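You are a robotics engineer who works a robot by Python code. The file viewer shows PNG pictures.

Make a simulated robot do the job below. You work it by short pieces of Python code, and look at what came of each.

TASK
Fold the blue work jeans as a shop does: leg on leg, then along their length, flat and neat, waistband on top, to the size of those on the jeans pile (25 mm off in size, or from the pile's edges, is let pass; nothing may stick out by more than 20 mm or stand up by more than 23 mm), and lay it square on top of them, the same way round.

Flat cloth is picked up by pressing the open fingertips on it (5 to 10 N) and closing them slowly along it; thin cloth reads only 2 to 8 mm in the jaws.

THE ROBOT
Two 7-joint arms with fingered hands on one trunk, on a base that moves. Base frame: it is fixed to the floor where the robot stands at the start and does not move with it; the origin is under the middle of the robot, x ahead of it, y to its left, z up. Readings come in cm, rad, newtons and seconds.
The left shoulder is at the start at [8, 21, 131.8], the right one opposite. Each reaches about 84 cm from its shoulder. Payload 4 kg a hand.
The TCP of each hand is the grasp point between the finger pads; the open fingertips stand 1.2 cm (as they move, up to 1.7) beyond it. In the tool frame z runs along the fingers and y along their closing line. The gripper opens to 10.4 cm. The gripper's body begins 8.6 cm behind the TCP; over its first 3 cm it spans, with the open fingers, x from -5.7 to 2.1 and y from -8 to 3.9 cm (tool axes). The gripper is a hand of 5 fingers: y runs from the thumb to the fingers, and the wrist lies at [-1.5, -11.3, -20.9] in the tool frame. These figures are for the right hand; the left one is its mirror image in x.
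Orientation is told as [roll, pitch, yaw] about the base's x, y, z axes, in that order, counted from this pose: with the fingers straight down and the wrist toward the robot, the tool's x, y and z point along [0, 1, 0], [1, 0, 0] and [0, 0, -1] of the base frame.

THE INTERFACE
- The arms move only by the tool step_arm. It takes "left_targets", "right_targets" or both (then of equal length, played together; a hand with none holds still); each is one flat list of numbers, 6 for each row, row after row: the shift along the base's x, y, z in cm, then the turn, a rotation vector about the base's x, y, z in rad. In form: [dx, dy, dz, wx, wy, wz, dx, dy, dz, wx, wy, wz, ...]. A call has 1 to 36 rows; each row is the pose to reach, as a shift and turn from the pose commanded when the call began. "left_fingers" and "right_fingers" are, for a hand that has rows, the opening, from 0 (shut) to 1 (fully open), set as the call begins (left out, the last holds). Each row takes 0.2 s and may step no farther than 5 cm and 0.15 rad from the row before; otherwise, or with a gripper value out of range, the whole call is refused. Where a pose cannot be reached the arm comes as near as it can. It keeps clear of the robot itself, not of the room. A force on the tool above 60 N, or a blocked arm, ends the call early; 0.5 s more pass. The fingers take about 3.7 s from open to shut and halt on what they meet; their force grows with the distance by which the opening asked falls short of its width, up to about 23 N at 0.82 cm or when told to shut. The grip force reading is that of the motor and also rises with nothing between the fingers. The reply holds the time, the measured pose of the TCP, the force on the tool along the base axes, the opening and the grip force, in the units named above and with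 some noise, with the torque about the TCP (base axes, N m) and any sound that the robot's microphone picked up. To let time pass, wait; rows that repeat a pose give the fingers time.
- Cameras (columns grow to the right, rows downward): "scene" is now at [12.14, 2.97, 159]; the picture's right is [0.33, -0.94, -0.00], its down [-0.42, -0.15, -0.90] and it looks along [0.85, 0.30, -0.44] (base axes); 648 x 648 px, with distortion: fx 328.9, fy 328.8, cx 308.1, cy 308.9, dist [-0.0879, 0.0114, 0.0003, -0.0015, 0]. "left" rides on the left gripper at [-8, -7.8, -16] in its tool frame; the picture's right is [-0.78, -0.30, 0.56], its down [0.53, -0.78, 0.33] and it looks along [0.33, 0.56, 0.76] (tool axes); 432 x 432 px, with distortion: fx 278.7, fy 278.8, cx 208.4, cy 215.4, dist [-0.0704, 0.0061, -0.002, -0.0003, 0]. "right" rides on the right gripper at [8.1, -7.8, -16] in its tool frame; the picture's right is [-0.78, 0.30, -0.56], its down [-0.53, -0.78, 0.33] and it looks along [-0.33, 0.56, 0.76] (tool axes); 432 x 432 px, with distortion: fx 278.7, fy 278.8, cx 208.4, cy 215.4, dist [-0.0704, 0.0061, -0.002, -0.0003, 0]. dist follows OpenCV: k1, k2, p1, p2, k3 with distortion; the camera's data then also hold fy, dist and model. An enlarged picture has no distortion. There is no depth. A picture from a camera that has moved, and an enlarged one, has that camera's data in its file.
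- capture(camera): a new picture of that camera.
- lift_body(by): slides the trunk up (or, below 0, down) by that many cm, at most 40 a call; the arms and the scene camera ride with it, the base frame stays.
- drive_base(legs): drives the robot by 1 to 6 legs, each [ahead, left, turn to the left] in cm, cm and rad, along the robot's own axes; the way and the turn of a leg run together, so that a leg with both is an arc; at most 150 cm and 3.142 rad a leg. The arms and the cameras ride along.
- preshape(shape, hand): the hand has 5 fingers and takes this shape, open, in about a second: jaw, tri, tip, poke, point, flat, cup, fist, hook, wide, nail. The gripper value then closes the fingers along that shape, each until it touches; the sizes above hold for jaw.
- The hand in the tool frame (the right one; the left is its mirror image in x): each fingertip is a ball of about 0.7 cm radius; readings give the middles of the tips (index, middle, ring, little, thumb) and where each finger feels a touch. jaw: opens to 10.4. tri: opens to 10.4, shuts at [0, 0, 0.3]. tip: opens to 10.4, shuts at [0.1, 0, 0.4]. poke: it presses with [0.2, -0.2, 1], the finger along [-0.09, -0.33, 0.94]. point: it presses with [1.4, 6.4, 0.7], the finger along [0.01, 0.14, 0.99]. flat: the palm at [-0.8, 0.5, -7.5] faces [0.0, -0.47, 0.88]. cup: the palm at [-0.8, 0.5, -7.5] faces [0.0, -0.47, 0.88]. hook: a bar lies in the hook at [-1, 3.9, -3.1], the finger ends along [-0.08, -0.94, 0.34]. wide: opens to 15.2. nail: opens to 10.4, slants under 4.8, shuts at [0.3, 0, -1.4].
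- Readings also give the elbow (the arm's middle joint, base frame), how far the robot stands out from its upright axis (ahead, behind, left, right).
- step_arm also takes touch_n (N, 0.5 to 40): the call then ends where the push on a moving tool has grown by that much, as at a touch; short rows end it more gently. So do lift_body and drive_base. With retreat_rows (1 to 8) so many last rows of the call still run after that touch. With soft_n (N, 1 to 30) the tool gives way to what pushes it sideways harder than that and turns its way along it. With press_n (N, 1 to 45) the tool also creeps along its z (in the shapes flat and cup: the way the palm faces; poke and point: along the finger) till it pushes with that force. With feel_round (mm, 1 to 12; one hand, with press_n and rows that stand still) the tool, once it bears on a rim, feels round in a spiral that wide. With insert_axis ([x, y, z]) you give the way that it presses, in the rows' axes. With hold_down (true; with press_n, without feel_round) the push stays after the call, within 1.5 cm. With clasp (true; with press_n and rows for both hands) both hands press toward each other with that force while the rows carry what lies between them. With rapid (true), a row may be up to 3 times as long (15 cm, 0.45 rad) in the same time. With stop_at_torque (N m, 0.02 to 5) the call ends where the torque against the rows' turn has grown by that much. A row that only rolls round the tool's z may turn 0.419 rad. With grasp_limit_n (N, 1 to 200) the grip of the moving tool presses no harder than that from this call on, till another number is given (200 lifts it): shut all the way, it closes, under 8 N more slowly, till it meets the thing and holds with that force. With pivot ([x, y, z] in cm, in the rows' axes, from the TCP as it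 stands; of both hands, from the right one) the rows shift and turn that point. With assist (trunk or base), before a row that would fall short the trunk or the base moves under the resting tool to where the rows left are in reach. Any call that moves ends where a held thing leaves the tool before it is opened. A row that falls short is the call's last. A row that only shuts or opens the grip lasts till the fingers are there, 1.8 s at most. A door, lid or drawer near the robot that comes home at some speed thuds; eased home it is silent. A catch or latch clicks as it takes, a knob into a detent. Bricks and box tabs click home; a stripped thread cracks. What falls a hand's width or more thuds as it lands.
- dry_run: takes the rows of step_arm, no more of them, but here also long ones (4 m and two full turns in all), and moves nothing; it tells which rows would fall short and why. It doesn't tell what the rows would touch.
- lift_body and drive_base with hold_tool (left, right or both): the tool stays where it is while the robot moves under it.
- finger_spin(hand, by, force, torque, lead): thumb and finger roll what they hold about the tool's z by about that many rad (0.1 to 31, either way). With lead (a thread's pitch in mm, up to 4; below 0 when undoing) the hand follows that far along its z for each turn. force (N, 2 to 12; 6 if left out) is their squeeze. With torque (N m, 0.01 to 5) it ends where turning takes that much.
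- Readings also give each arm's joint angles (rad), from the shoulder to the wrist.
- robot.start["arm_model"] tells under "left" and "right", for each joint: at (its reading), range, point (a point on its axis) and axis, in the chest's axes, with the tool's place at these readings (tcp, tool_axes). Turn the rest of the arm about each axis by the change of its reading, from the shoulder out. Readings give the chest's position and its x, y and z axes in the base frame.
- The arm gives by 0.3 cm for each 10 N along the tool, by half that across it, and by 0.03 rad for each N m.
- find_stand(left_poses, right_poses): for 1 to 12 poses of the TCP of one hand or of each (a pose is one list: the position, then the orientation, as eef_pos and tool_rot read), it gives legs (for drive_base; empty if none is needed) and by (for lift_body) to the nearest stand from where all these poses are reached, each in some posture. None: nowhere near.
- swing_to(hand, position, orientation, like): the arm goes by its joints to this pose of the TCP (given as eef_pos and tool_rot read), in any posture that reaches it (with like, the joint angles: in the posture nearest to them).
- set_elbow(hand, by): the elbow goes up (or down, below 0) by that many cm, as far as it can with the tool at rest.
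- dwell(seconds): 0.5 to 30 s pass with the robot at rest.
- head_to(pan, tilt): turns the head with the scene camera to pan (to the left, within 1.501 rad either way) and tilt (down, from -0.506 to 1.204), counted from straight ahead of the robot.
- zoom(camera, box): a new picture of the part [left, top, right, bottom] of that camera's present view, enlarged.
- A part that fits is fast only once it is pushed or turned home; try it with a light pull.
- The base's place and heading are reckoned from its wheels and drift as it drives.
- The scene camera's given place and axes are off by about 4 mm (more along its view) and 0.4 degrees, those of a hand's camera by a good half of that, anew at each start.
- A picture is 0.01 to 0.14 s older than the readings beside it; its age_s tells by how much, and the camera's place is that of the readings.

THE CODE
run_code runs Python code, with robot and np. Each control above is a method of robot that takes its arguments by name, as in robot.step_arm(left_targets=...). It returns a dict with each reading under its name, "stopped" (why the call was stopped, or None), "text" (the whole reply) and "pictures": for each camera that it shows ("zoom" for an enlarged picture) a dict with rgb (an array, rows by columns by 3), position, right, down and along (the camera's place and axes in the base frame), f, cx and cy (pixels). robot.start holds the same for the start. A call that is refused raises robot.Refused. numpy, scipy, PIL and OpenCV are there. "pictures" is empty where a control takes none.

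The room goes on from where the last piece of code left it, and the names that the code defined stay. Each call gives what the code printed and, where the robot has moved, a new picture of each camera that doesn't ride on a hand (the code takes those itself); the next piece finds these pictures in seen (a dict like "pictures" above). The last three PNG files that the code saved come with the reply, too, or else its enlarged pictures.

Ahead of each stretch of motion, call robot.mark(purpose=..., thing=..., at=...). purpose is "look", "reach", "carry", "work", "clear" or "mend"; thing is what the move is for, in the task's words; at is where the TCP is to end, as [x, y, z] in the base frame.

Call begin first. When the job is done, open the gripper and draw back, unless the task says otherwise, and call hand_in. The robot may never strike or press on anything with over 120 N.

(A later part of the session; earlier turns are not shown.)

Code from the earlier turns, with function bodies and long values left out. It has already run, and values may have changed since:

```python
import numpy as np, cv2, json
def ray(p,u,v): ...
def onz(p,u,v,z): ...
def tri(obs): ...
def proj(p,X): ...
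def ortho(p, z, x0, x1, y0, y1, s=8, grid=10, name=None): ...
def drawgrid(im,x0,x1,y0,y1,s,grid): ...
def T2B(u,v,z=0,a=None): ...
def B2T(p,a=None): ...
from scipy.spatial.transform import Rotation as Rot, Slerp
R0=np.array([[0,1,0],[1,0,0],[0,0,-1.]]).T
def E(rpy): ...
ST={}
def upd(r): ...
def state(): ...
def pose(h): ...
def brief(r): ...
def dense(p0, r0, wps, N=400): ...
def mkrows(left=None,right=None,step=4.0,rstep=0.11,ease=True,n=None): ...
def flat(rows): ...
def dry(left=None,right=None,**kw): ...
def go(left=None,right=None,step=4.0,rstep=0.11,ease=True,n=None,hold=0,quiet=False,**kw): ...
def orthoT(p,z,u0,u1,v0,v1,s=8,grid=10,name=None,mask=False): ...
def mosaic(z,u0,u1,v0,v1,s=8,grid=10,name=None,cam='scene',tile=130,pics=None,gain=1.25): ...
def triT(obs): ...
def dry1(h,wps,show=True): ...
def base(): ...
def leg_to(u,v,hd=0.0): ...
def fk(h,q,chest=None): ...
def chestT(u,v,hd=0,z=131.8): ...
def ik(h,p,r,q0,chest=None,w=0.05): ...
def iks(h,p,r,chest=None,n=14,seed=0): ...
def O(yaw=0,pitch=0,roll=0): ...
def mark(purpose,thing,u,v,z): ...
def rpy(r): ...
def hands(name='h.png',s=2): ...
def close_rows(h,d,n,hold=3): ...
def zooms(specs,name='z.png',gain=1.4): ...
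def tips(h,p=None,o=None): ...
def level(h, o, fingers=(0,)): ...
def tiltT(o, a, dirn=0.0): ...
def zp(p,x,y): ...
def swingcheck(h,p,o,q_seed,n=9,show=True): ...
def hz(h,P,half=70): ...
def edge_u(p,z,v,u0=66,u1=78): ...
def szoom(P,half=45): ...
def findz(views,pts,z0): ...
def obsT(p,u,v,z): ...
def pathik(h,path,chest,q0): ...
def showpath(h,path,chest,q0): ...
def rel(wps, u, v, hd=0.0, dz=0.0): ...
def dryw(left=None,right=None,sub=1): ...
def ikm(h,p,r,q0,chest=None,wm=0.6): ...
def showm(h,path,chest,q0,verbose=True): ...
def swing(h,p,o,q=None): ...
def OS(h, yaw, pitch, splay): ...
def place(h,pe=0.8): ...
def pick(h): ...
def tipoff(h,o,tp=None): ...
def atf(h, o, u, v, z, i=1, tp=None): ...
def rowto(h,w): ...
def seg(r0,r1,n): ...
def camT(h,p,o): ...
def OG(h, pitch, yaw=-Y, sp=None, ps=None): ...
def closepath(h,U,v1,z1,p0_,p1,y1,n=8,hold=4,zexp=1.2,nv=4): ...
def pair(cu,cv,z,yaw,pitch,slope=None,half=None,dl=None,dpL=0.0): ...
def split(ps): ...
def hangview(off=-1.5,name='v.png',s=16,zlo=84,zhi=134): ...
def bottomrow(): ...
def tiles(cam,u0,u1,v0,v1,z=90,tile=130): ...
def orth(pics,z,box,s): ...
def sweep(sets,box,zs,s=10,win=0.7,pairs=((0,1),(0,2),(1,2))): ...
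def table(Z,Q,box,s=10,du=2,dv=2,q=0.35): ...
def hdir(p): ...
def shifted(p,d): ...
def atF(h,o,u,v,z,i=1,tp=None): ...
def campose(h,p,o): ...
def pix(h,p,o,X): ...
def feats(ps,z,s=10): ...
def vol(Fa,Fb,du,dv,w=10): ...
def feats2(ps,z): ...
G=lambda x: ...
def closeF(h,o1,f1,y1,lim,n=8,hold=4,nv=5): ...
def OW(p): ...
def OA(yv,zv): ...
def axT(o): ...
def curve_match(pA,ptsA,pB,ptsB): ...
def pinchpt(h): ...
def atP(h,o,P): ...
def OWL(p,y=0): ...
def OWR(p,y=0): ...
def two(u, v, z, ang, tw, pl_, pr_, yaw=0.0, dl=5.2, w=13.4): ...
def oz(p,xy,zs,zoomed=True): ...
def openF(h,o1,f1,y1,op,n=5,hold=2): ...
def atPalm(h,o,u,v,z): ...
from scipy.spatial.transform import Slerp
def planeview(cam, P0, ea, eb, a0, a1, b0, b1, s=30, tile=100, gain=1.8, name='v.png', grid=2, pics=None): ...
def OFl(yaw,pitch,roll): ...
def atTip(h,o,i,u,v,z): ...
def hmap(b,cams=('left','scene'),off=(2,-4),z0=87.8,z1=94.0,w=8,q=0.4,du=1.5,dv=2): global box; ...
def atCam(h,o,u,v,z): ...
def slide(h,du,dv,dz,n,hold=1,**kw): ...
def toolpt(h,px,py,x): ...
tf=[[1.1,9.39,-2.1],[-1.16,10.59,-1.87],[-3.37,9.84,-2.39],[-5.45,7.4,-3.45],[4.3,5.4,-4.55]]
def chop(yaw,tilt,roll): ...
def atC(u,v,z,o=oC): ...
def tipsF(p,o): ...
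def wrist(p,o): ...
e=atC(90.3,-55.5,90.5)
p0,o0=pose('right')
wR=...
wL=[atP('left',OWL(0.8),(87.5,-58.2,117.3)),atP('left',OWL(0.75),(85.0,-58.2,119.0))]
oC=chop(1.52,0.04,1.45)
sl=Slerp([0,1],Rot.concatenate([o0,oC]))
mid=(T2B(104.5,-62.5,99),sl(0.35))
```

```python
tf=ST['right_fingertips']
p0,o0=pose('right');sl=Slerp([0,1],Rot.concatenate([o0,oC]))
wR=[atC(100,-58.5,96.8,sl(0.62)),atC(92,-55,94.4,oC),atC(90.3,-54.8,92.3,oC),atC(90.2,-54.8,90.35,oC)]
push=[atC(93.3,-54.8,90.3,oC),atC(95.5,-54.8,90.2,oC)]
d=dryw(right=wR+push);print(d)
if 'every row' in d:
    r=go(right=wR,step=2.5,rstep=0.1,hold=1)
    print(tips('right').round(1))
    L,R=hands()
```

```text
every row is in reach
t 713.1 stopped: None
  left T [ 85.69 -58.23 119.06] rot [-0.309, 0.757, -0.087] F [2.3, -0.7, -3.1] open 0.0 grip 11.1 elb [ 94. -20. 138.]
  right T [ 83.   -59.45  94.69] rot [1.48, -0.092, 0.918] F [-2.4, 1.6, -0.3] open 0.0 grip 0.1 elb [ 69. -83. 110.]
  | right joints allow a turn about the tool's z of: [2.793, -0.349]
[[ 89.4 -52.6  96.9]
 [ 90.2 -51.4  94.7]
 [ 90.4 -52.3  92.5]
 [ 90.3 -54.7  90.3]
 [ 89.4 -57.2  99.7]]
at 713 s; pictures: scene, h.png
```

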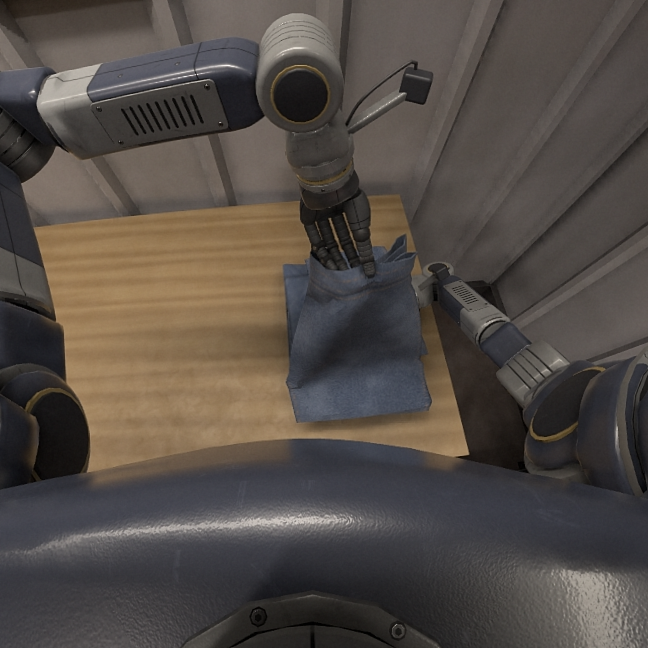

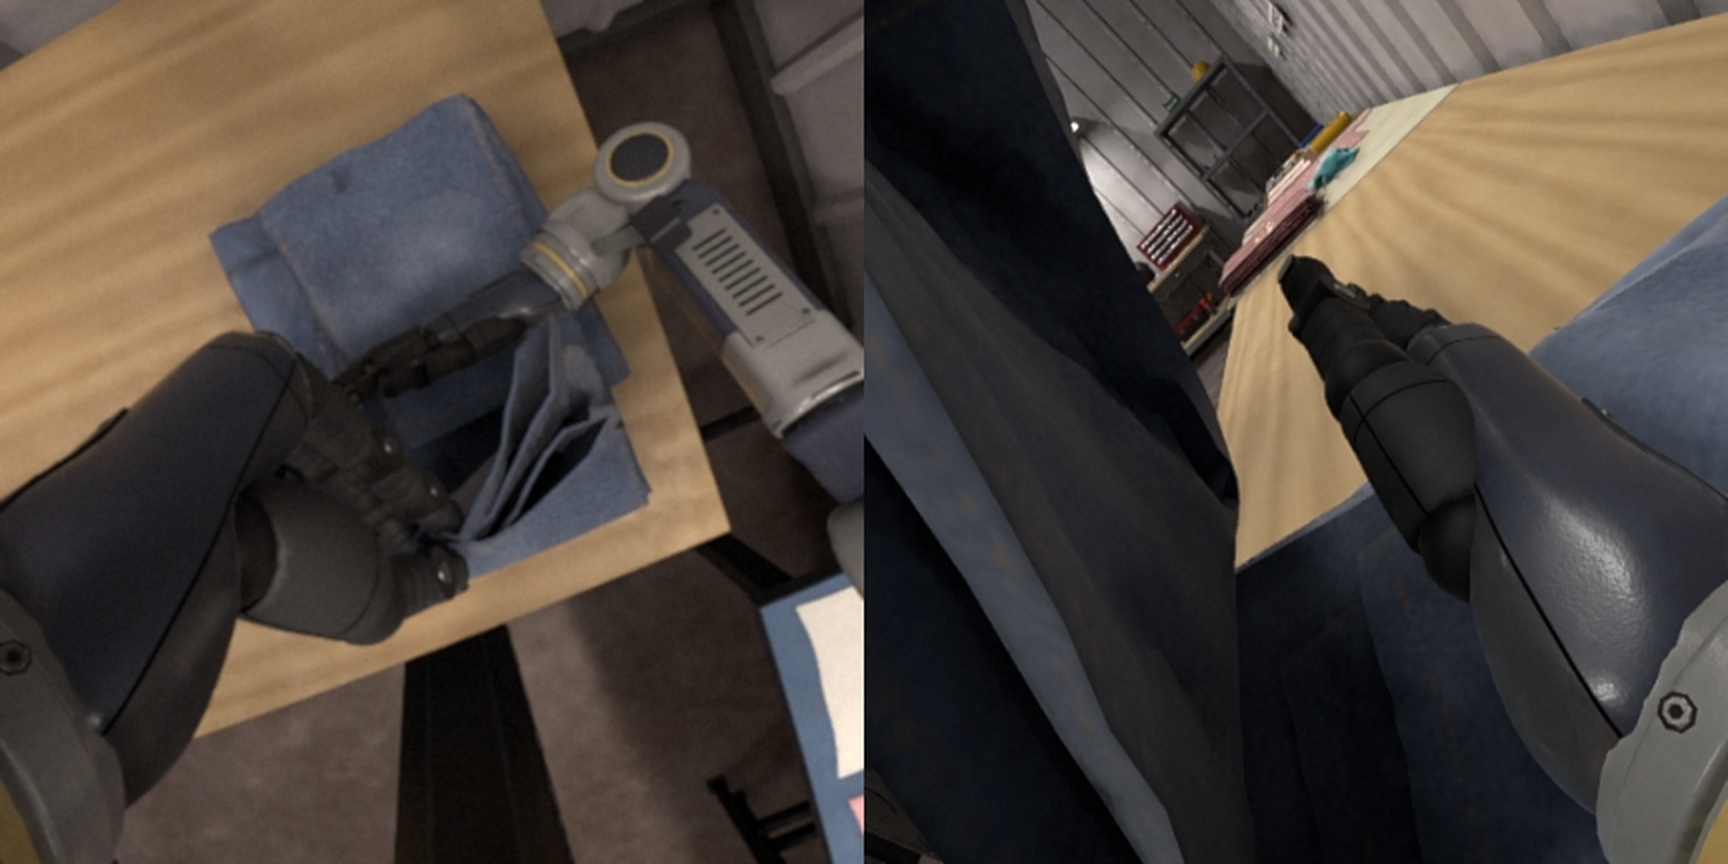

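```python
push=[atC(92.3,-54.8,90.15,oC),atC(95.0,-54.8,90.1,oC)]
mark('mend','blue work jeans',*B2T(push[-1][0]))
r=go(right=push,step=0.5,ease=False,hold=1)
print(tips('right').round(1))
P2=mosaic(89.3,74,114,-80,-44,s=22,grid=5,name='m2.png',cam='left',tile=80,gain=2.3)
L,R=hands()
```

```text
t 715.9 stopped: None
  left T [ 85.67 -58.22 119.06] rot [-0.309, 0.757, -0.087] F [2.1, -0.3, -2.6] open 0.0 grip 10.9 elb [ 94. -20. 138.]
  right T [ 87.77 -59.56  94.49] rot [1.484, -0.099, 0.925] F [-0.8, 1.6, 1.0] open 0.0 grip 0.1 elb [ 76. -81. 112.]
  | right joints allow a turn about the tool's z of: [2.443, -0.175]
[[ 94.1 -52.6  96.7]
 [ 94.9 -51.5  94.6]
 [ 95.1 -52.4  92.4]
 [ 95.8 -54.7  90.2]
 [ 94.1 -57.3  99.5]]
at 716 s; pictures: scene, m2.png, h.png
```

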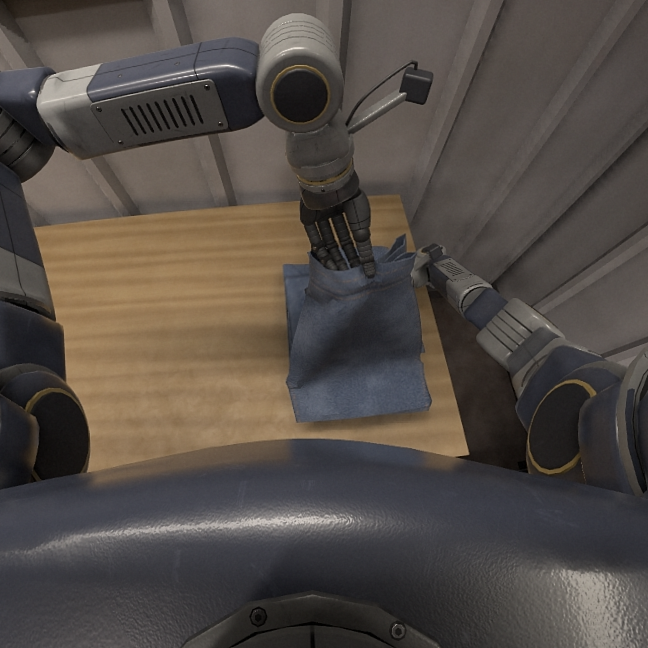

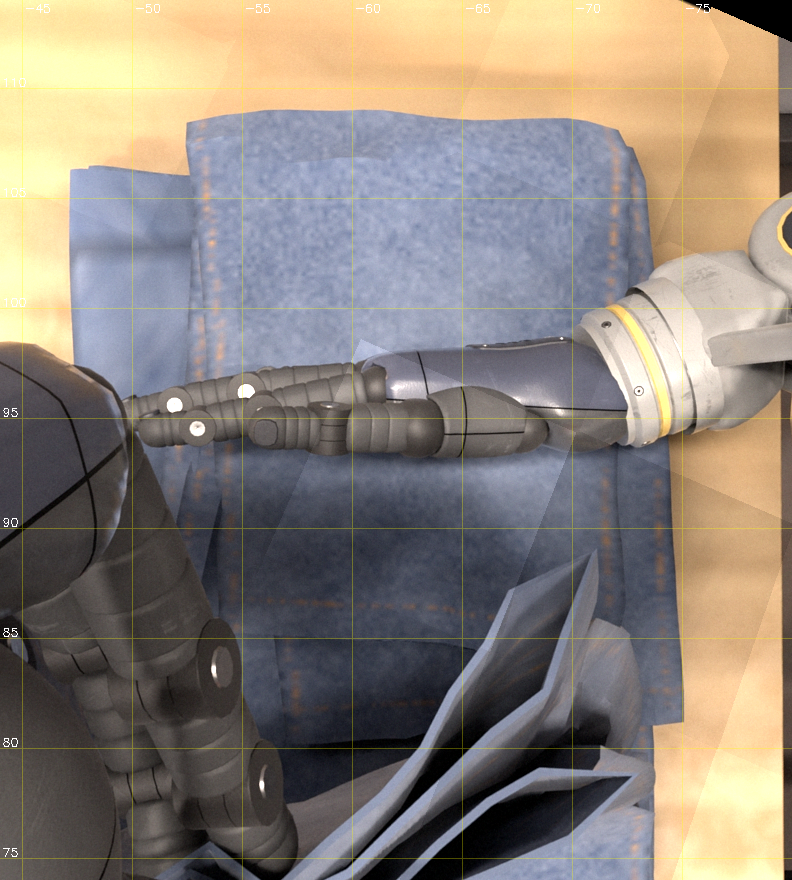

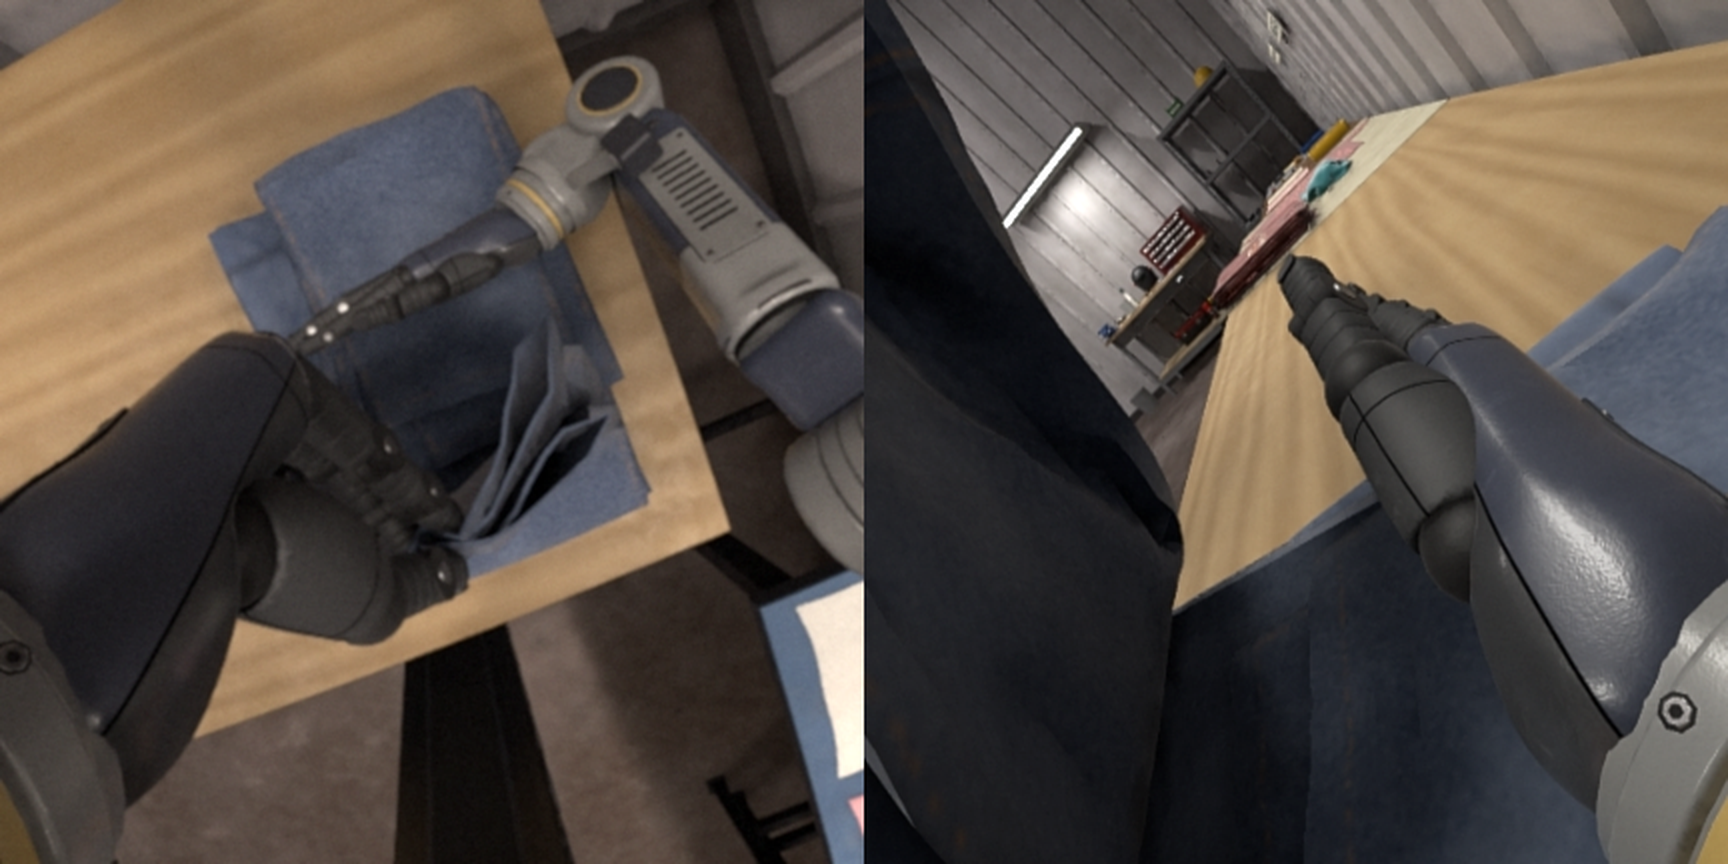

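```python
oM=OFl(1.35,-0.32,0.45)
wR=[atC(95.0,-55.3,94,oC),atPalm('right',chop(1.45,-0.05,1.0),99,-71,100),atPalm('right',oM,103,-78,99.5)]
print([tipsF(*w)[:,2].min().round(1) for w in wR],camT('right',*wR[-1]),[pix('right',*wR[-1],X).tolist() for X in [(95,-55,90),(95,-65,90),(85,-60,90),(104,-55,90)]])
d=dryw(right=wR);print(d)
if 'every row' in d:
    mark('clear','blue work jeans',*B2T(wR[-1][0]))
    r=go(right=wR,step=2.8,rstep=0.12,hold=1)
    Z,Q=hmap((78,111,-76,-46),cams=('left','right'),off=(0,0),z0=87.3,z1=92.6,du=1,dv=2,q=0.3,w=9)
    P2=mosaic(89.3,74,114,-80,-44,s=22,grid=5,name='m2.png',cam='left',tile=80,gain=2.3)
    L,R=hands()
```

```text
[np.float64(94.0), np.float64(95.5), np.float64(95.8)] [ 94.61552111 -86.33447759 108.37789373] [[132.0, 147.0], [131.0, 200.0], [27.0, 162.0], [204.0, 155.0]]
every row is in reach
t 719.0 stopped: None
  left T [ 85.67 -58.27 119.06] rot [-0.307, 0.757, -0.086] F [2.7, -0.4, -2.9] open 0.0 grip 11.1 elb [ 94. -20. 138.]
  right T [ 99.81 -75.25  93.25] rot [0.463, -0.272, 1.024] F [-0.9, 0.5, -1.5] open 0.0 grip 0.1 elb [ 74. -89. 117.]
  | right joints allow a turn about the tool's z of: [3.665, -0.349]
  u\v   -48   -50   -52   -54   -56   -58   -60   -62   -64   -66   -68   -70   -72   -74
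  109     .     .     .     .     .     .     .     .     .     .     .     .     .     .
  108     .     .     .     .     .     .     .     .     .     .     .     .     .     .
  107     .     .     .     .     .     .  87.3     .  87.3  87.6  88.0     .     .     .
  106     .     .     .     .  88.5     .  88.1     .     .  88.3     .     .     .     .
  105     .     .     .     .  88.6  89.7     .     .     .  89.9  90.0     .     .     .
  104     .  88.0  89.1  89.1  89.5  89.6     .  89.6  89.7  89.8  89.9  89.9     .     .
  103     .     .  89.1  89.1  89.4  89.4  89.5  89.6  89.7  89.7  89.7  89.9  89.7     .
  102     .     .  89.1  89.1  89.4  89.4  89.5  89.6  89.6  89.6  89.7  89.8  90.0     .
  101     .     .  88.1  89.2  89.4  89.4  89.6  89.6  89.7  89.6  89.6  89.8  89.6     .
  100     .     .  88.2  89.2  89.5  89.6  89.7  89.7  89.8  89.7  89.6  89.7  89.6     .
   99     .     .     .     .  89.9  89.7  90.2  90.3  90.2  90.0  89.6  89.6  89.6     .
   98     .  88.1     .     .  89.9  90.4  90.5  90.4  90.3  90.0  89.6  89.6  89.4  87.8
   97     .     .     .     .  90.5  90.5  90.4  90.4  90.3  90.0  89.6  89.5  89.3  89.3
   96     .     .     .  89.8  89.9  90.3  90.3  90.4     .  89.6  89.5  89.5  89.2  89.1
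   95     .  87.3     .  89.8  89.9  89.6  90.3  89.6  89.5  89.5  89.4  89.4  89.1  89.1
   94     .     .     .  89.7  89.7  89.4  89.4  89.4  89.4  89.4  89.3  89.4  89.1  89.1
   93     .     .     .  89.6  89.4  89.3  89.3  89.3  89.3  89.3  89.3  89.4  89.1  89.1
   92     .     .     .     .  89.2  89.3  89.3  89.3  89.3  89.3  89.3  89.4  89.2  87.6
   91     .     .  87.8  88.8  89.1  89.3  89.3  89.3  89.4  89.3  89.3  89.4  89.2  87.6
   90     .     .     .  88.8  89.0  89.3  89.3  89.5  89.4  89.4  89.3  89.3  89.2  89.1
   89     .     .     .  88.9  89.1  89.3  89.3  89.5  89.5  89.3  89.3     .  89.2     .
   88     .     .     .  88.9  89.1  89.3  89.3  89.5  89.6  89.2     .     .  89.2     .
   87     .     .     .  88.9     .  89.3  89.3  89.5  89.6  88.4     .     .     .     .
   86     .     .     .  88.9  89.2  89.4  89.5  90.1  89.6     .     .     .     .     .
   85     .     .     .     .  88.8  89.4  89.9  90.3     .     .     .     .     .     .
   84     .     .     .     .  88.8  89.5  89.9  90.3     .     .     .     .     .     .
   83     .     .     .     .  88.9  89.5     .     .     .     .     .     .     .     .
   82     .     .     .     .  88.9     .     .     .     .     .     .     .     .     .
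   81     .     .     .     .     .     .     .     .     .     .     .     .     .     .
   80     .     .     .     .     .     .     .     .     .     .     .     .     .     .
at 719 s; pictures: scene, m2.png, h.png
```

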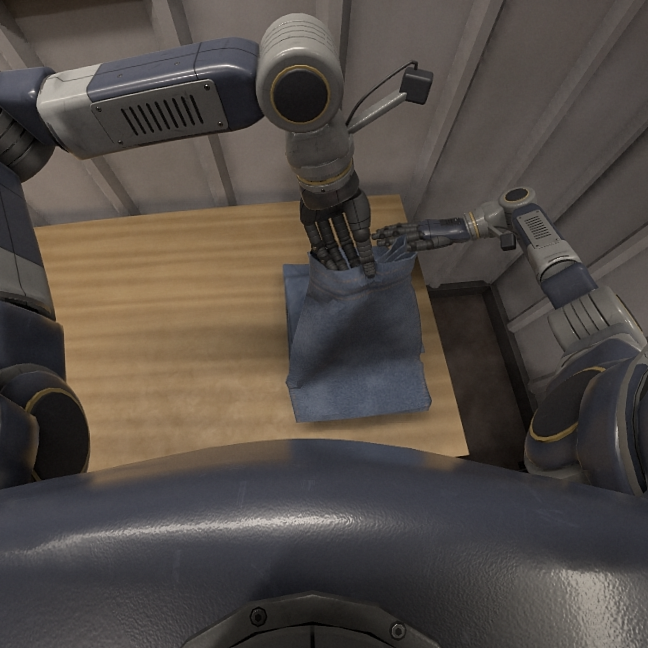

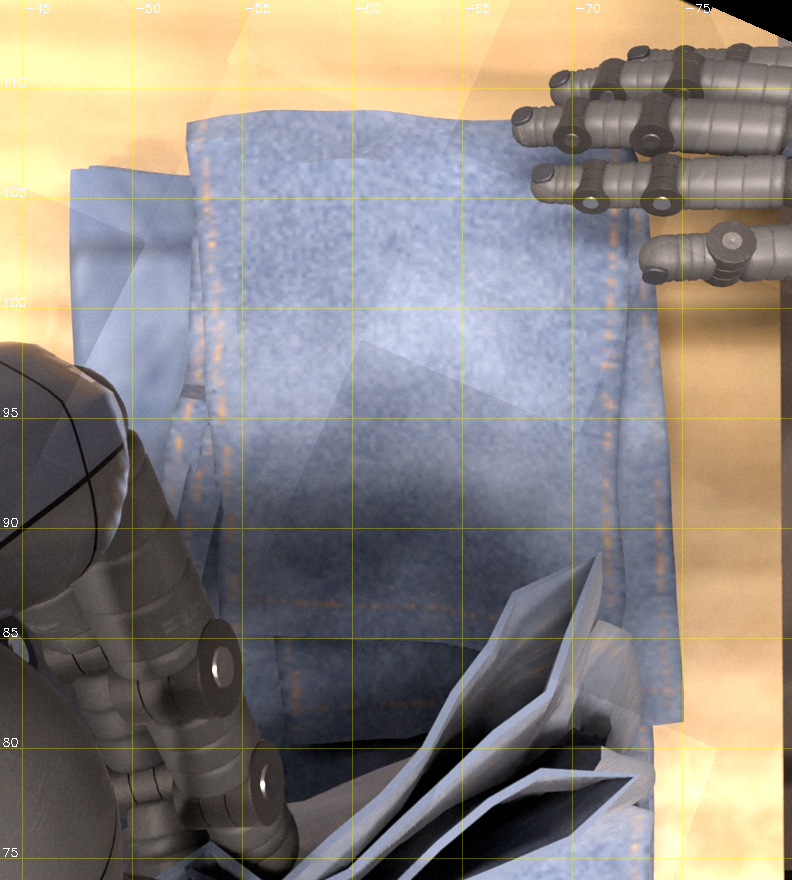

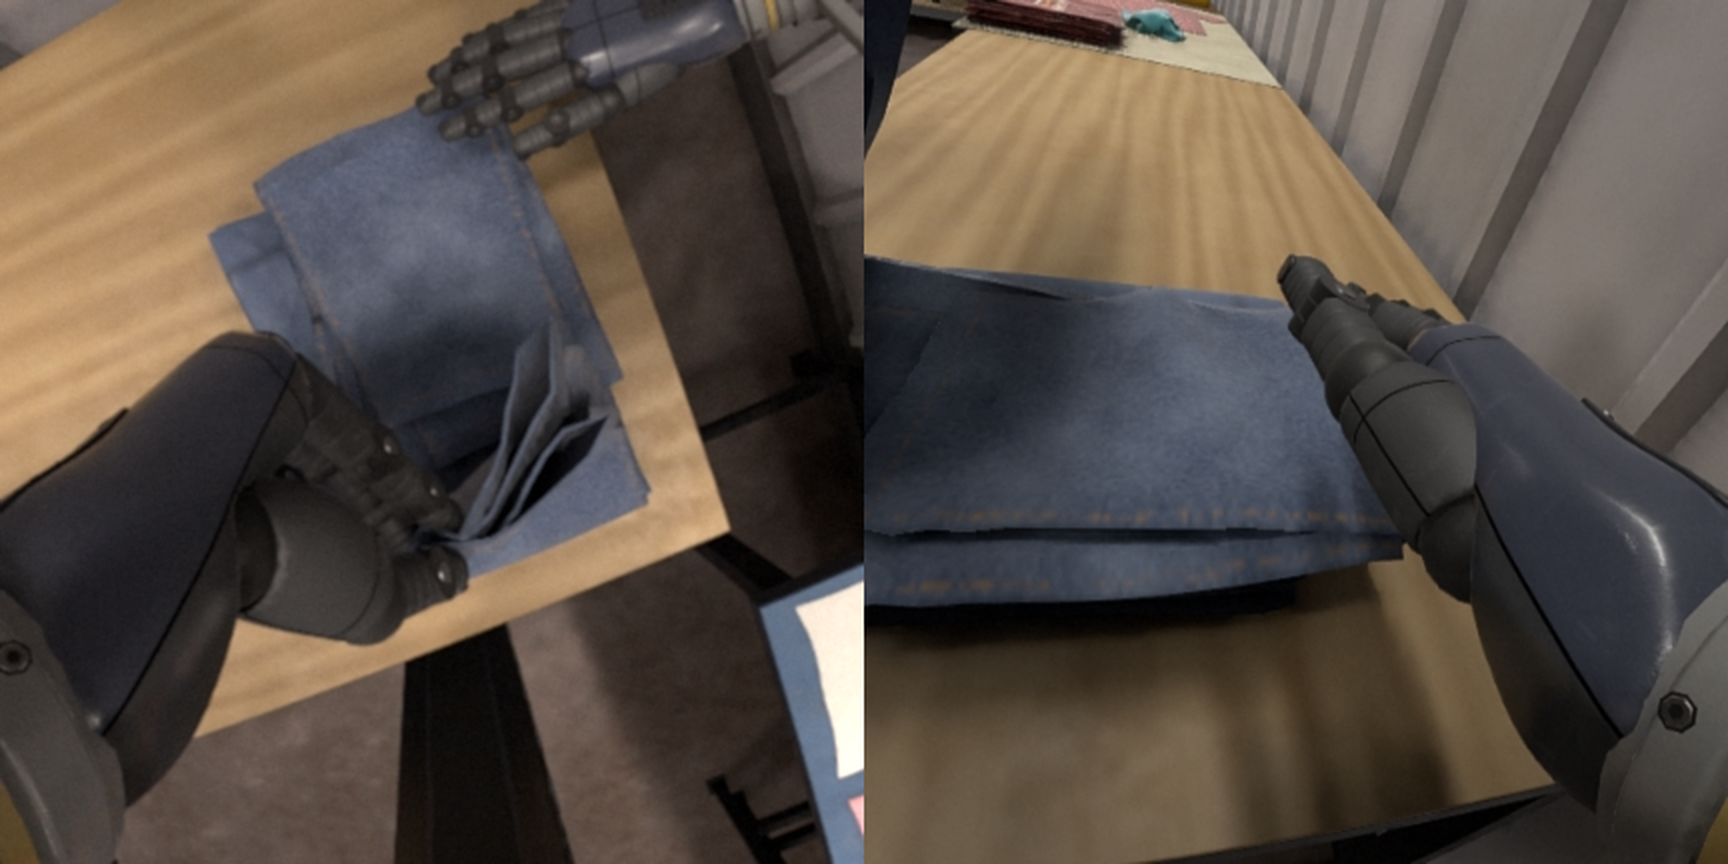

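```python
for yaw,pitch,roll in [(2.2,-0.2,0.1),(2.35,-0.15,0.05),(2.0,-0.2,0.15)]:
    o=OFl(yaw,pitch,roll);e=atTip('right',o,1,82.3,-60,89.2)
    ws=[atTip('right',OFl((yaw+1.35)/2,-0.28,0.3),1,95,-64,95),atTip('right',o,1,83.5,-60.5,92.5),e,atTip('right',o,1,81.9,-58.5,89.2)]
    print(yaw,tips('right',*e).round(1).tolist(),camT('right',*e).round(0),wrist(*e).round(0));print('   ',dryw(right=ws))
ps=zooms([('left',[165,150,335,320]),('right',[0,100,170,270])],'z.png',3.0)
```

```text
2.2 [[81.1, -62.3, 89.3], [82.3, -60.0, 89.2], [84.6, -59.5, 89.2], [87.8, -60.3, 89.7], [81.1, -67.2, 91.4]] [ 87. -82. 100.] [ 98. -80. 103.]
    every row is in reach
2.35 [[81.5, -62.4, 89.2], [82.3, -60.0, 89.2], [84.5, -59.2, 89.4], [87.7, -59.3, 90.0], [82.2, -67.3, 91.4]] [ 90. -81. 101.] [100. -77. 105.]
    every row is in reach
2.0 [[80.6, -62.0, 89.4], [82.3, -60.0, 89.2], [84.7, -60.0, 89.1], [87.6, -61.4, 89.5], [79.7, -66.8, 91.7]] [ 83. -82. 101.] [ 94. -82. 103.]
    every row is in reach
at 719 s; pictures: scene, z.png
```

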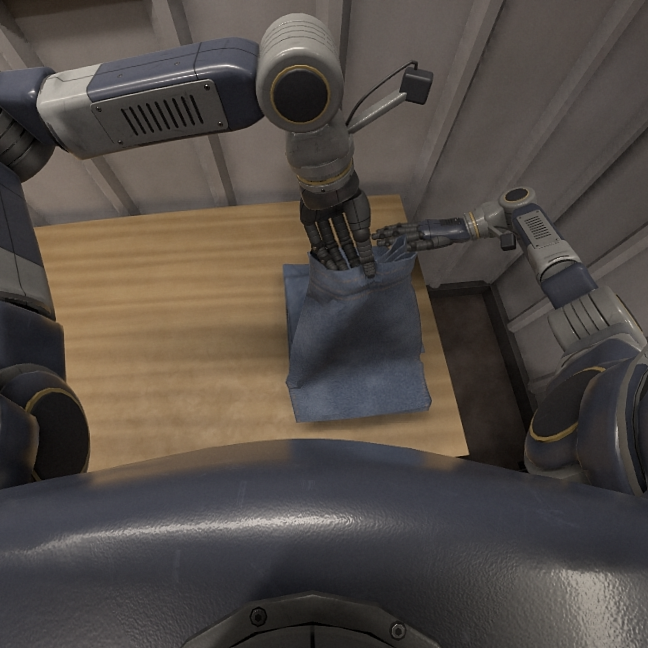

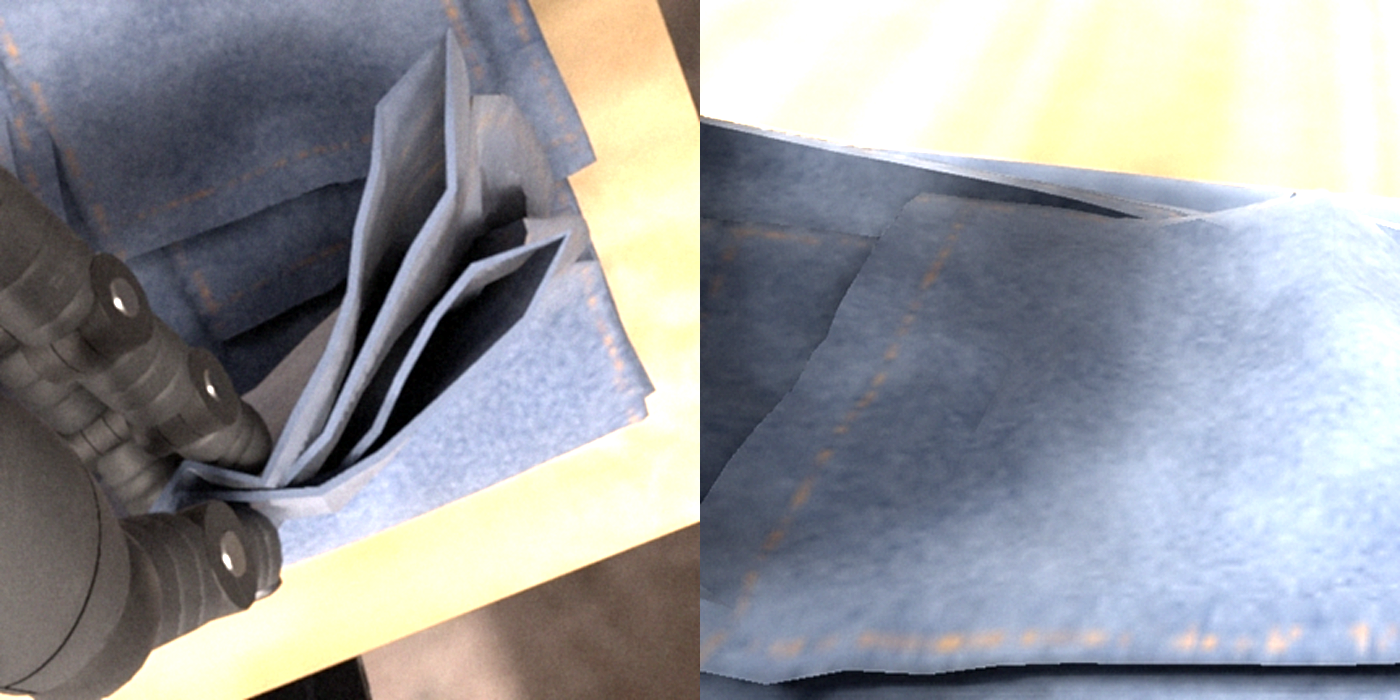

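```python
oD=OFl(2.35,-0.08,-0.05)
ws=[atTip('right',OFl(1.8,-0.22,0.25),1,97,-63.5,95),atTip('right',OFl(2.2,-0.12,0.03),1,87.5,-61,93.3),atTip('right',oD,1,82.5,-60,91.6)]
e=atTip('right',oD,1,82.3,-60,88.6);print(tips('right',*e).round(1).tolist(),camT('right',*e).round(0),wrist(*e).round(0))
d=dryw(right=ws+[e]);print(d)
if 'every row' in d:
    mark('mend','lower hem of the blue work jeans',*B2T(e[0]))
    r=go(right=ws,step=3.0,rstep=0.11)
    r=go(right=[atTip('right',oD,1,82.3,-60,88.6)],step=0.45,ease=False,hold=2,touch_n=6)
    print(tips('right').round(2),r.get('right_touch'))
    P2=mosaic(89.3,74,114,-80,-44,s=22,grid=5,name='m2.png',cam='left',tile=80,gain=2.3)
    L,R=hands()
```

```text
[[81.6, -62.5, 88.5], [82.3, -60.0, 88.6], [84.5, -59.1, 89.0], [87.6, -59.2, 90.1], [82.2, -67.4, 90.7]] [ 89. -80. 101.] [ 99. -77. 106.]
every row is in reach
t 722.3 stopped: None
  left T [ 85.67 -58.24 119.06] rot [-0.307, 0.757, -0.087] F [2.0, -0.8, -3.0] open 0.0 grip 11.7 elb [ 94. -20. 138.]
  right T [ 89.21 -67.88  88.78] rot [-0.045, -0.077, 2.265] F [-0.6, -0.1, 1.3] open 0.0 grip 0.0 elb [ 72. -89. 116.]
  | right joints allow a turn about the tool's z of: [4.363, -1.571]
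t 724.6 stopped: None
  left T [ 85.67 -58.22 119.06] rot [-0.309, 0.757, -0.087] F [2.0, -0.8, -3.0] open 0.0 grip 11.1 elb [ 94. -20. 138.]
  right T [ 89.07 -67.97  85.87] rot [-0.045, -0.087, 2.264] F [1.0, 0.1, 3.3] open 0.0 grip 0.0 elb [ 72. -88. 115.]
  | right joints allow a turn about the tool's z of: [4.363, -1.571]
[[ 81.36 -62.35  89.14]
 [ 82.29 -59.95  89.  ]
 [ 84.33 -59.15  89.29]
 [ 87.61 -59.07  90.36]
 [ 82.26 -67.41  90.85]] None
at 725 s; pictures: scene, m2.png, h.png
```

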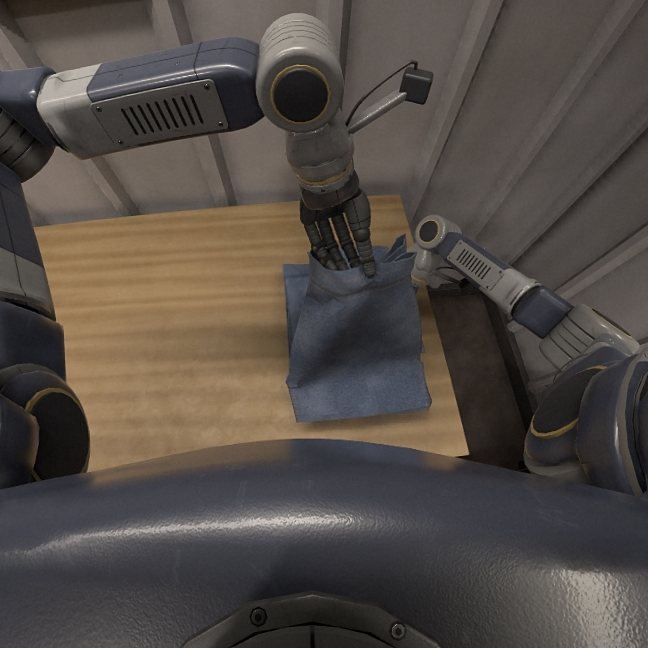

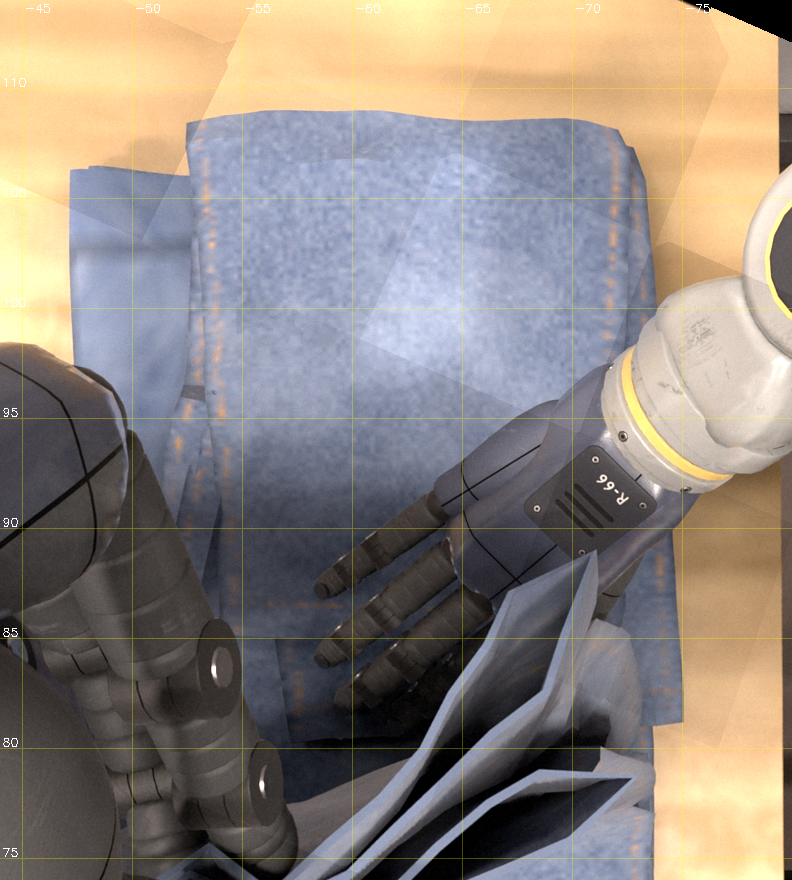

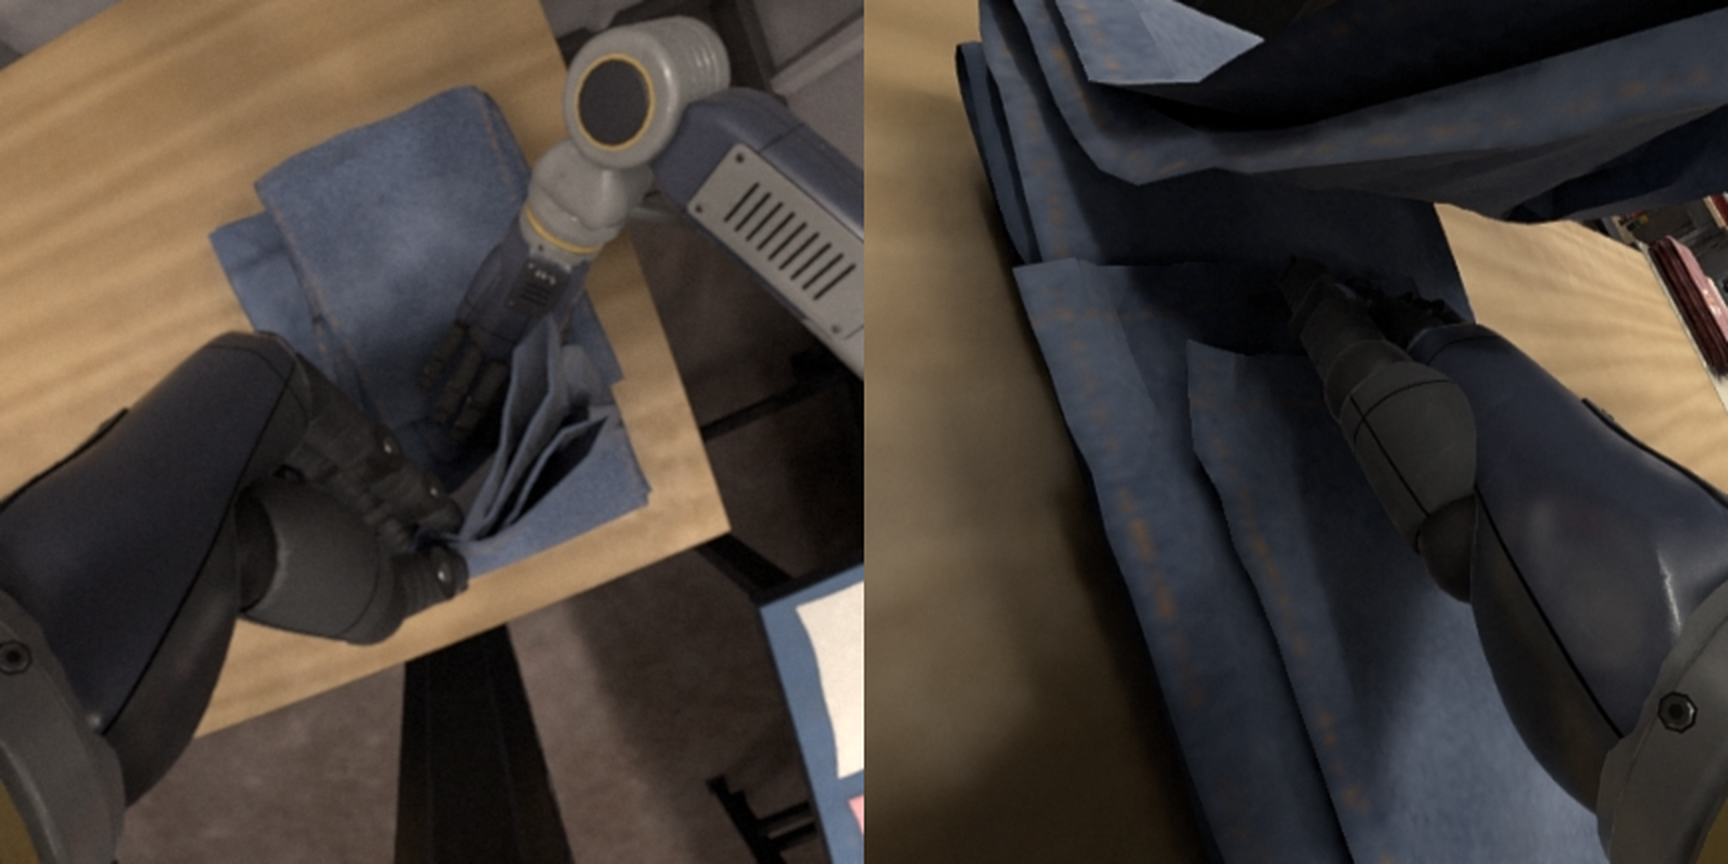

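```python
d1=T2B(0,0,-0.35);d2=T2B(-0.7,1.7,-0.35)
rows=[np.r_[d1,0,0,0]]+[np.r_[d1+(d2-d1)*k/6,0,0,0] for k in range(1,7)];rows+=[rows[-1]]
r=upd(robot.step_arm(right_targets=np.round(rows,4).ravel().tolist()));brief(r);print(tips('right').round(2))
P2=mosaic(89.3,74,114,-80,-44,s=22,grid=5,name='m2.png',cam='left',tile=80,gain=2.3)
L,R=hands()
```

```text
t 726.7 stopped: None
  left T [ 85.67 -58.3  119.04] rot [-0.307, 0.757, -0.086] F [1.9, -0.8, -3.0] open 0.0 grip 11.1 elb [ 94. -20. 138.]
  right T [ 88.33 -66.37  85.67] rot [-0.049, -0.103, 2.269] F [1.3, -2.4, 5.5] open 9.61 grip 0.0 elb [ 73. -88. 115.]
  | right joints allow a turn about the tool's z of: [4.538, -1.571]
[[ 80.65 -60.89  89.11]
 [ 81.41 -58.59  88.82]
 [ 83.71 -57.62  89.22]
 [ 86.87 -57.55  90.3 ]
 [ 81.56 -65.92  90.71]]
at 727 s; pictures: scene, m2.png, h.png
```

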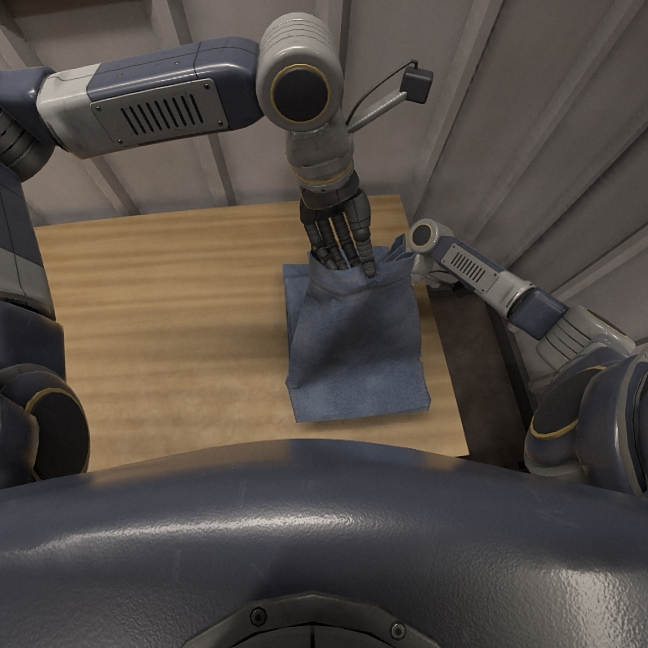

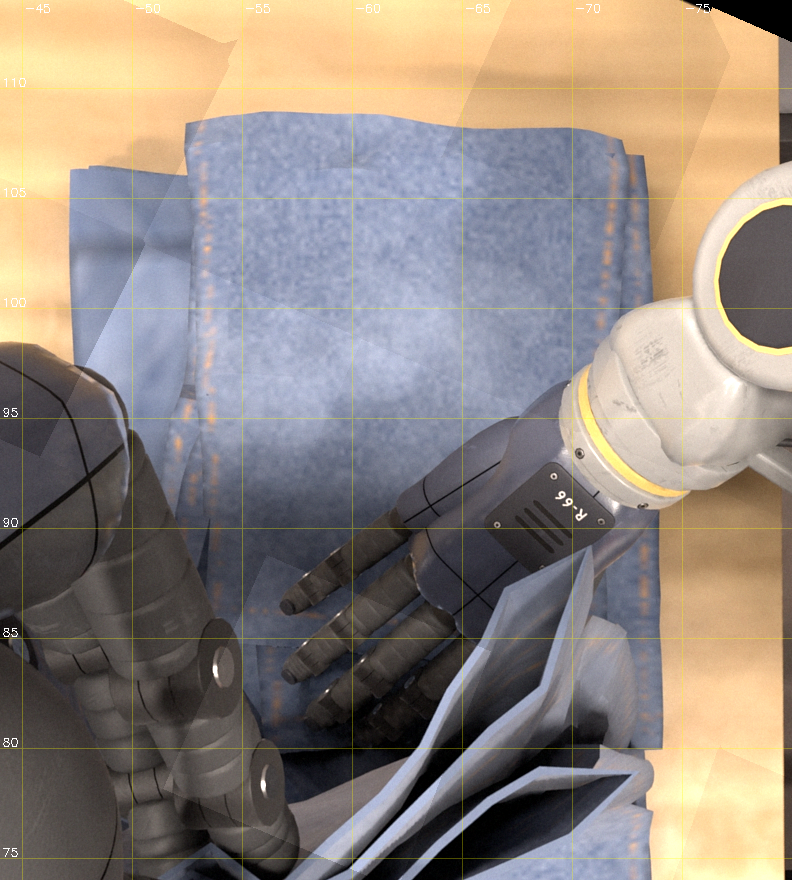

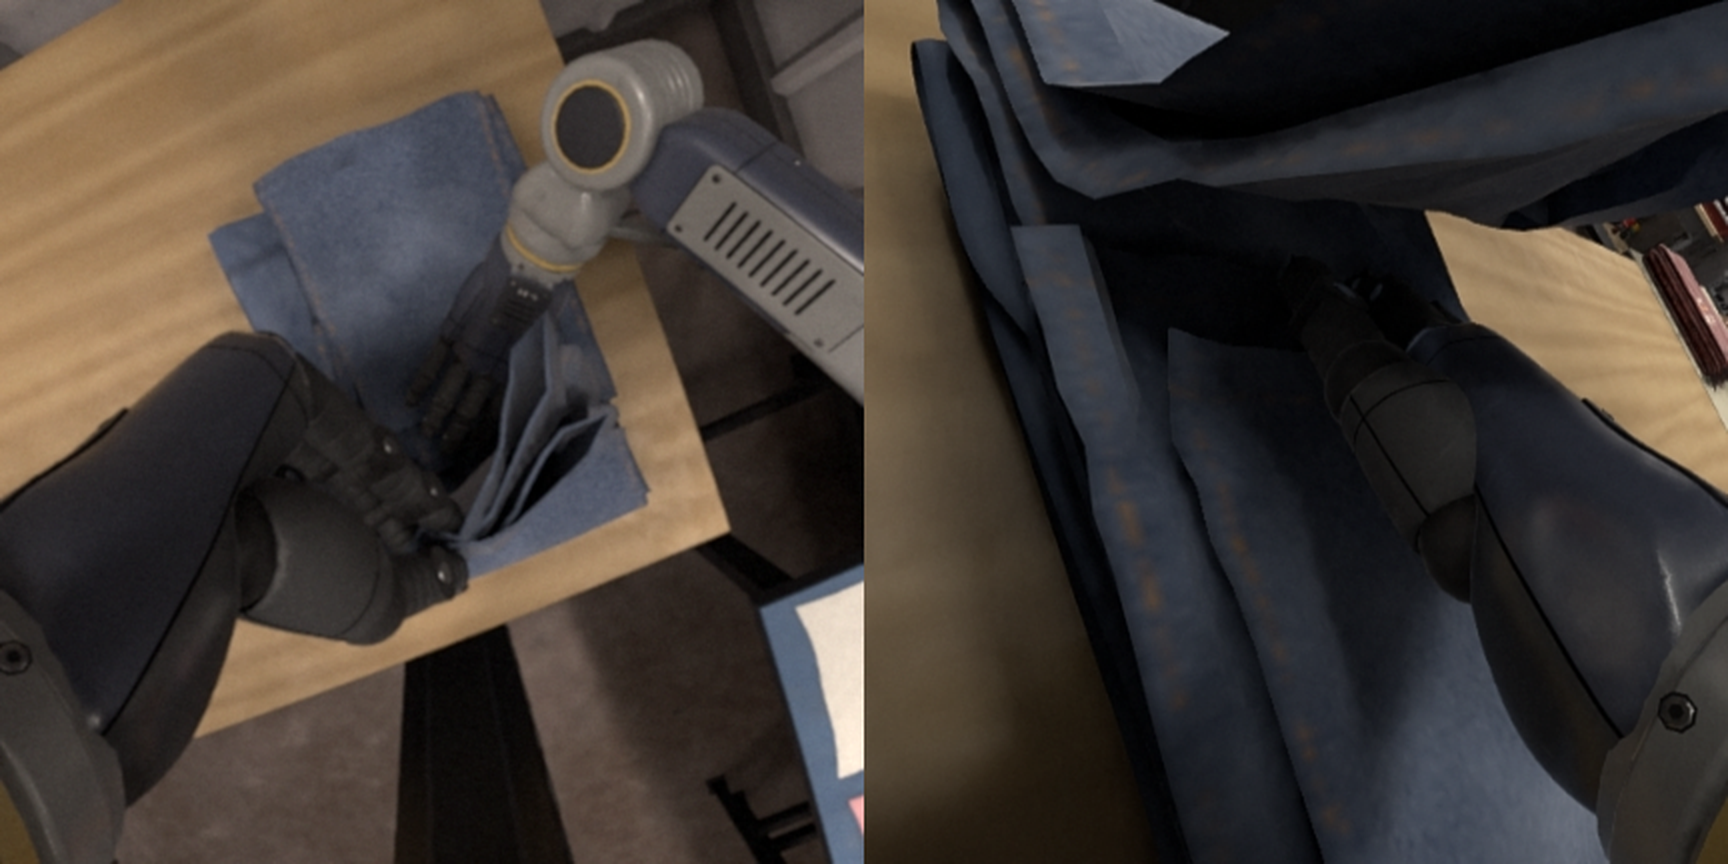

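```python
hands()
mosaic(89,62,114,-82,-38,s=18,grid=5,name='m.png')
for h in ['left','right']:
    p,o=pose(h); print(h,np.round(B2T(p),1))
```

```text
left [ 85.7 -58.3 119. ]
right [ 88.3 -66.4  85.7]
at 727 s; pictures: h.png, m.png
```

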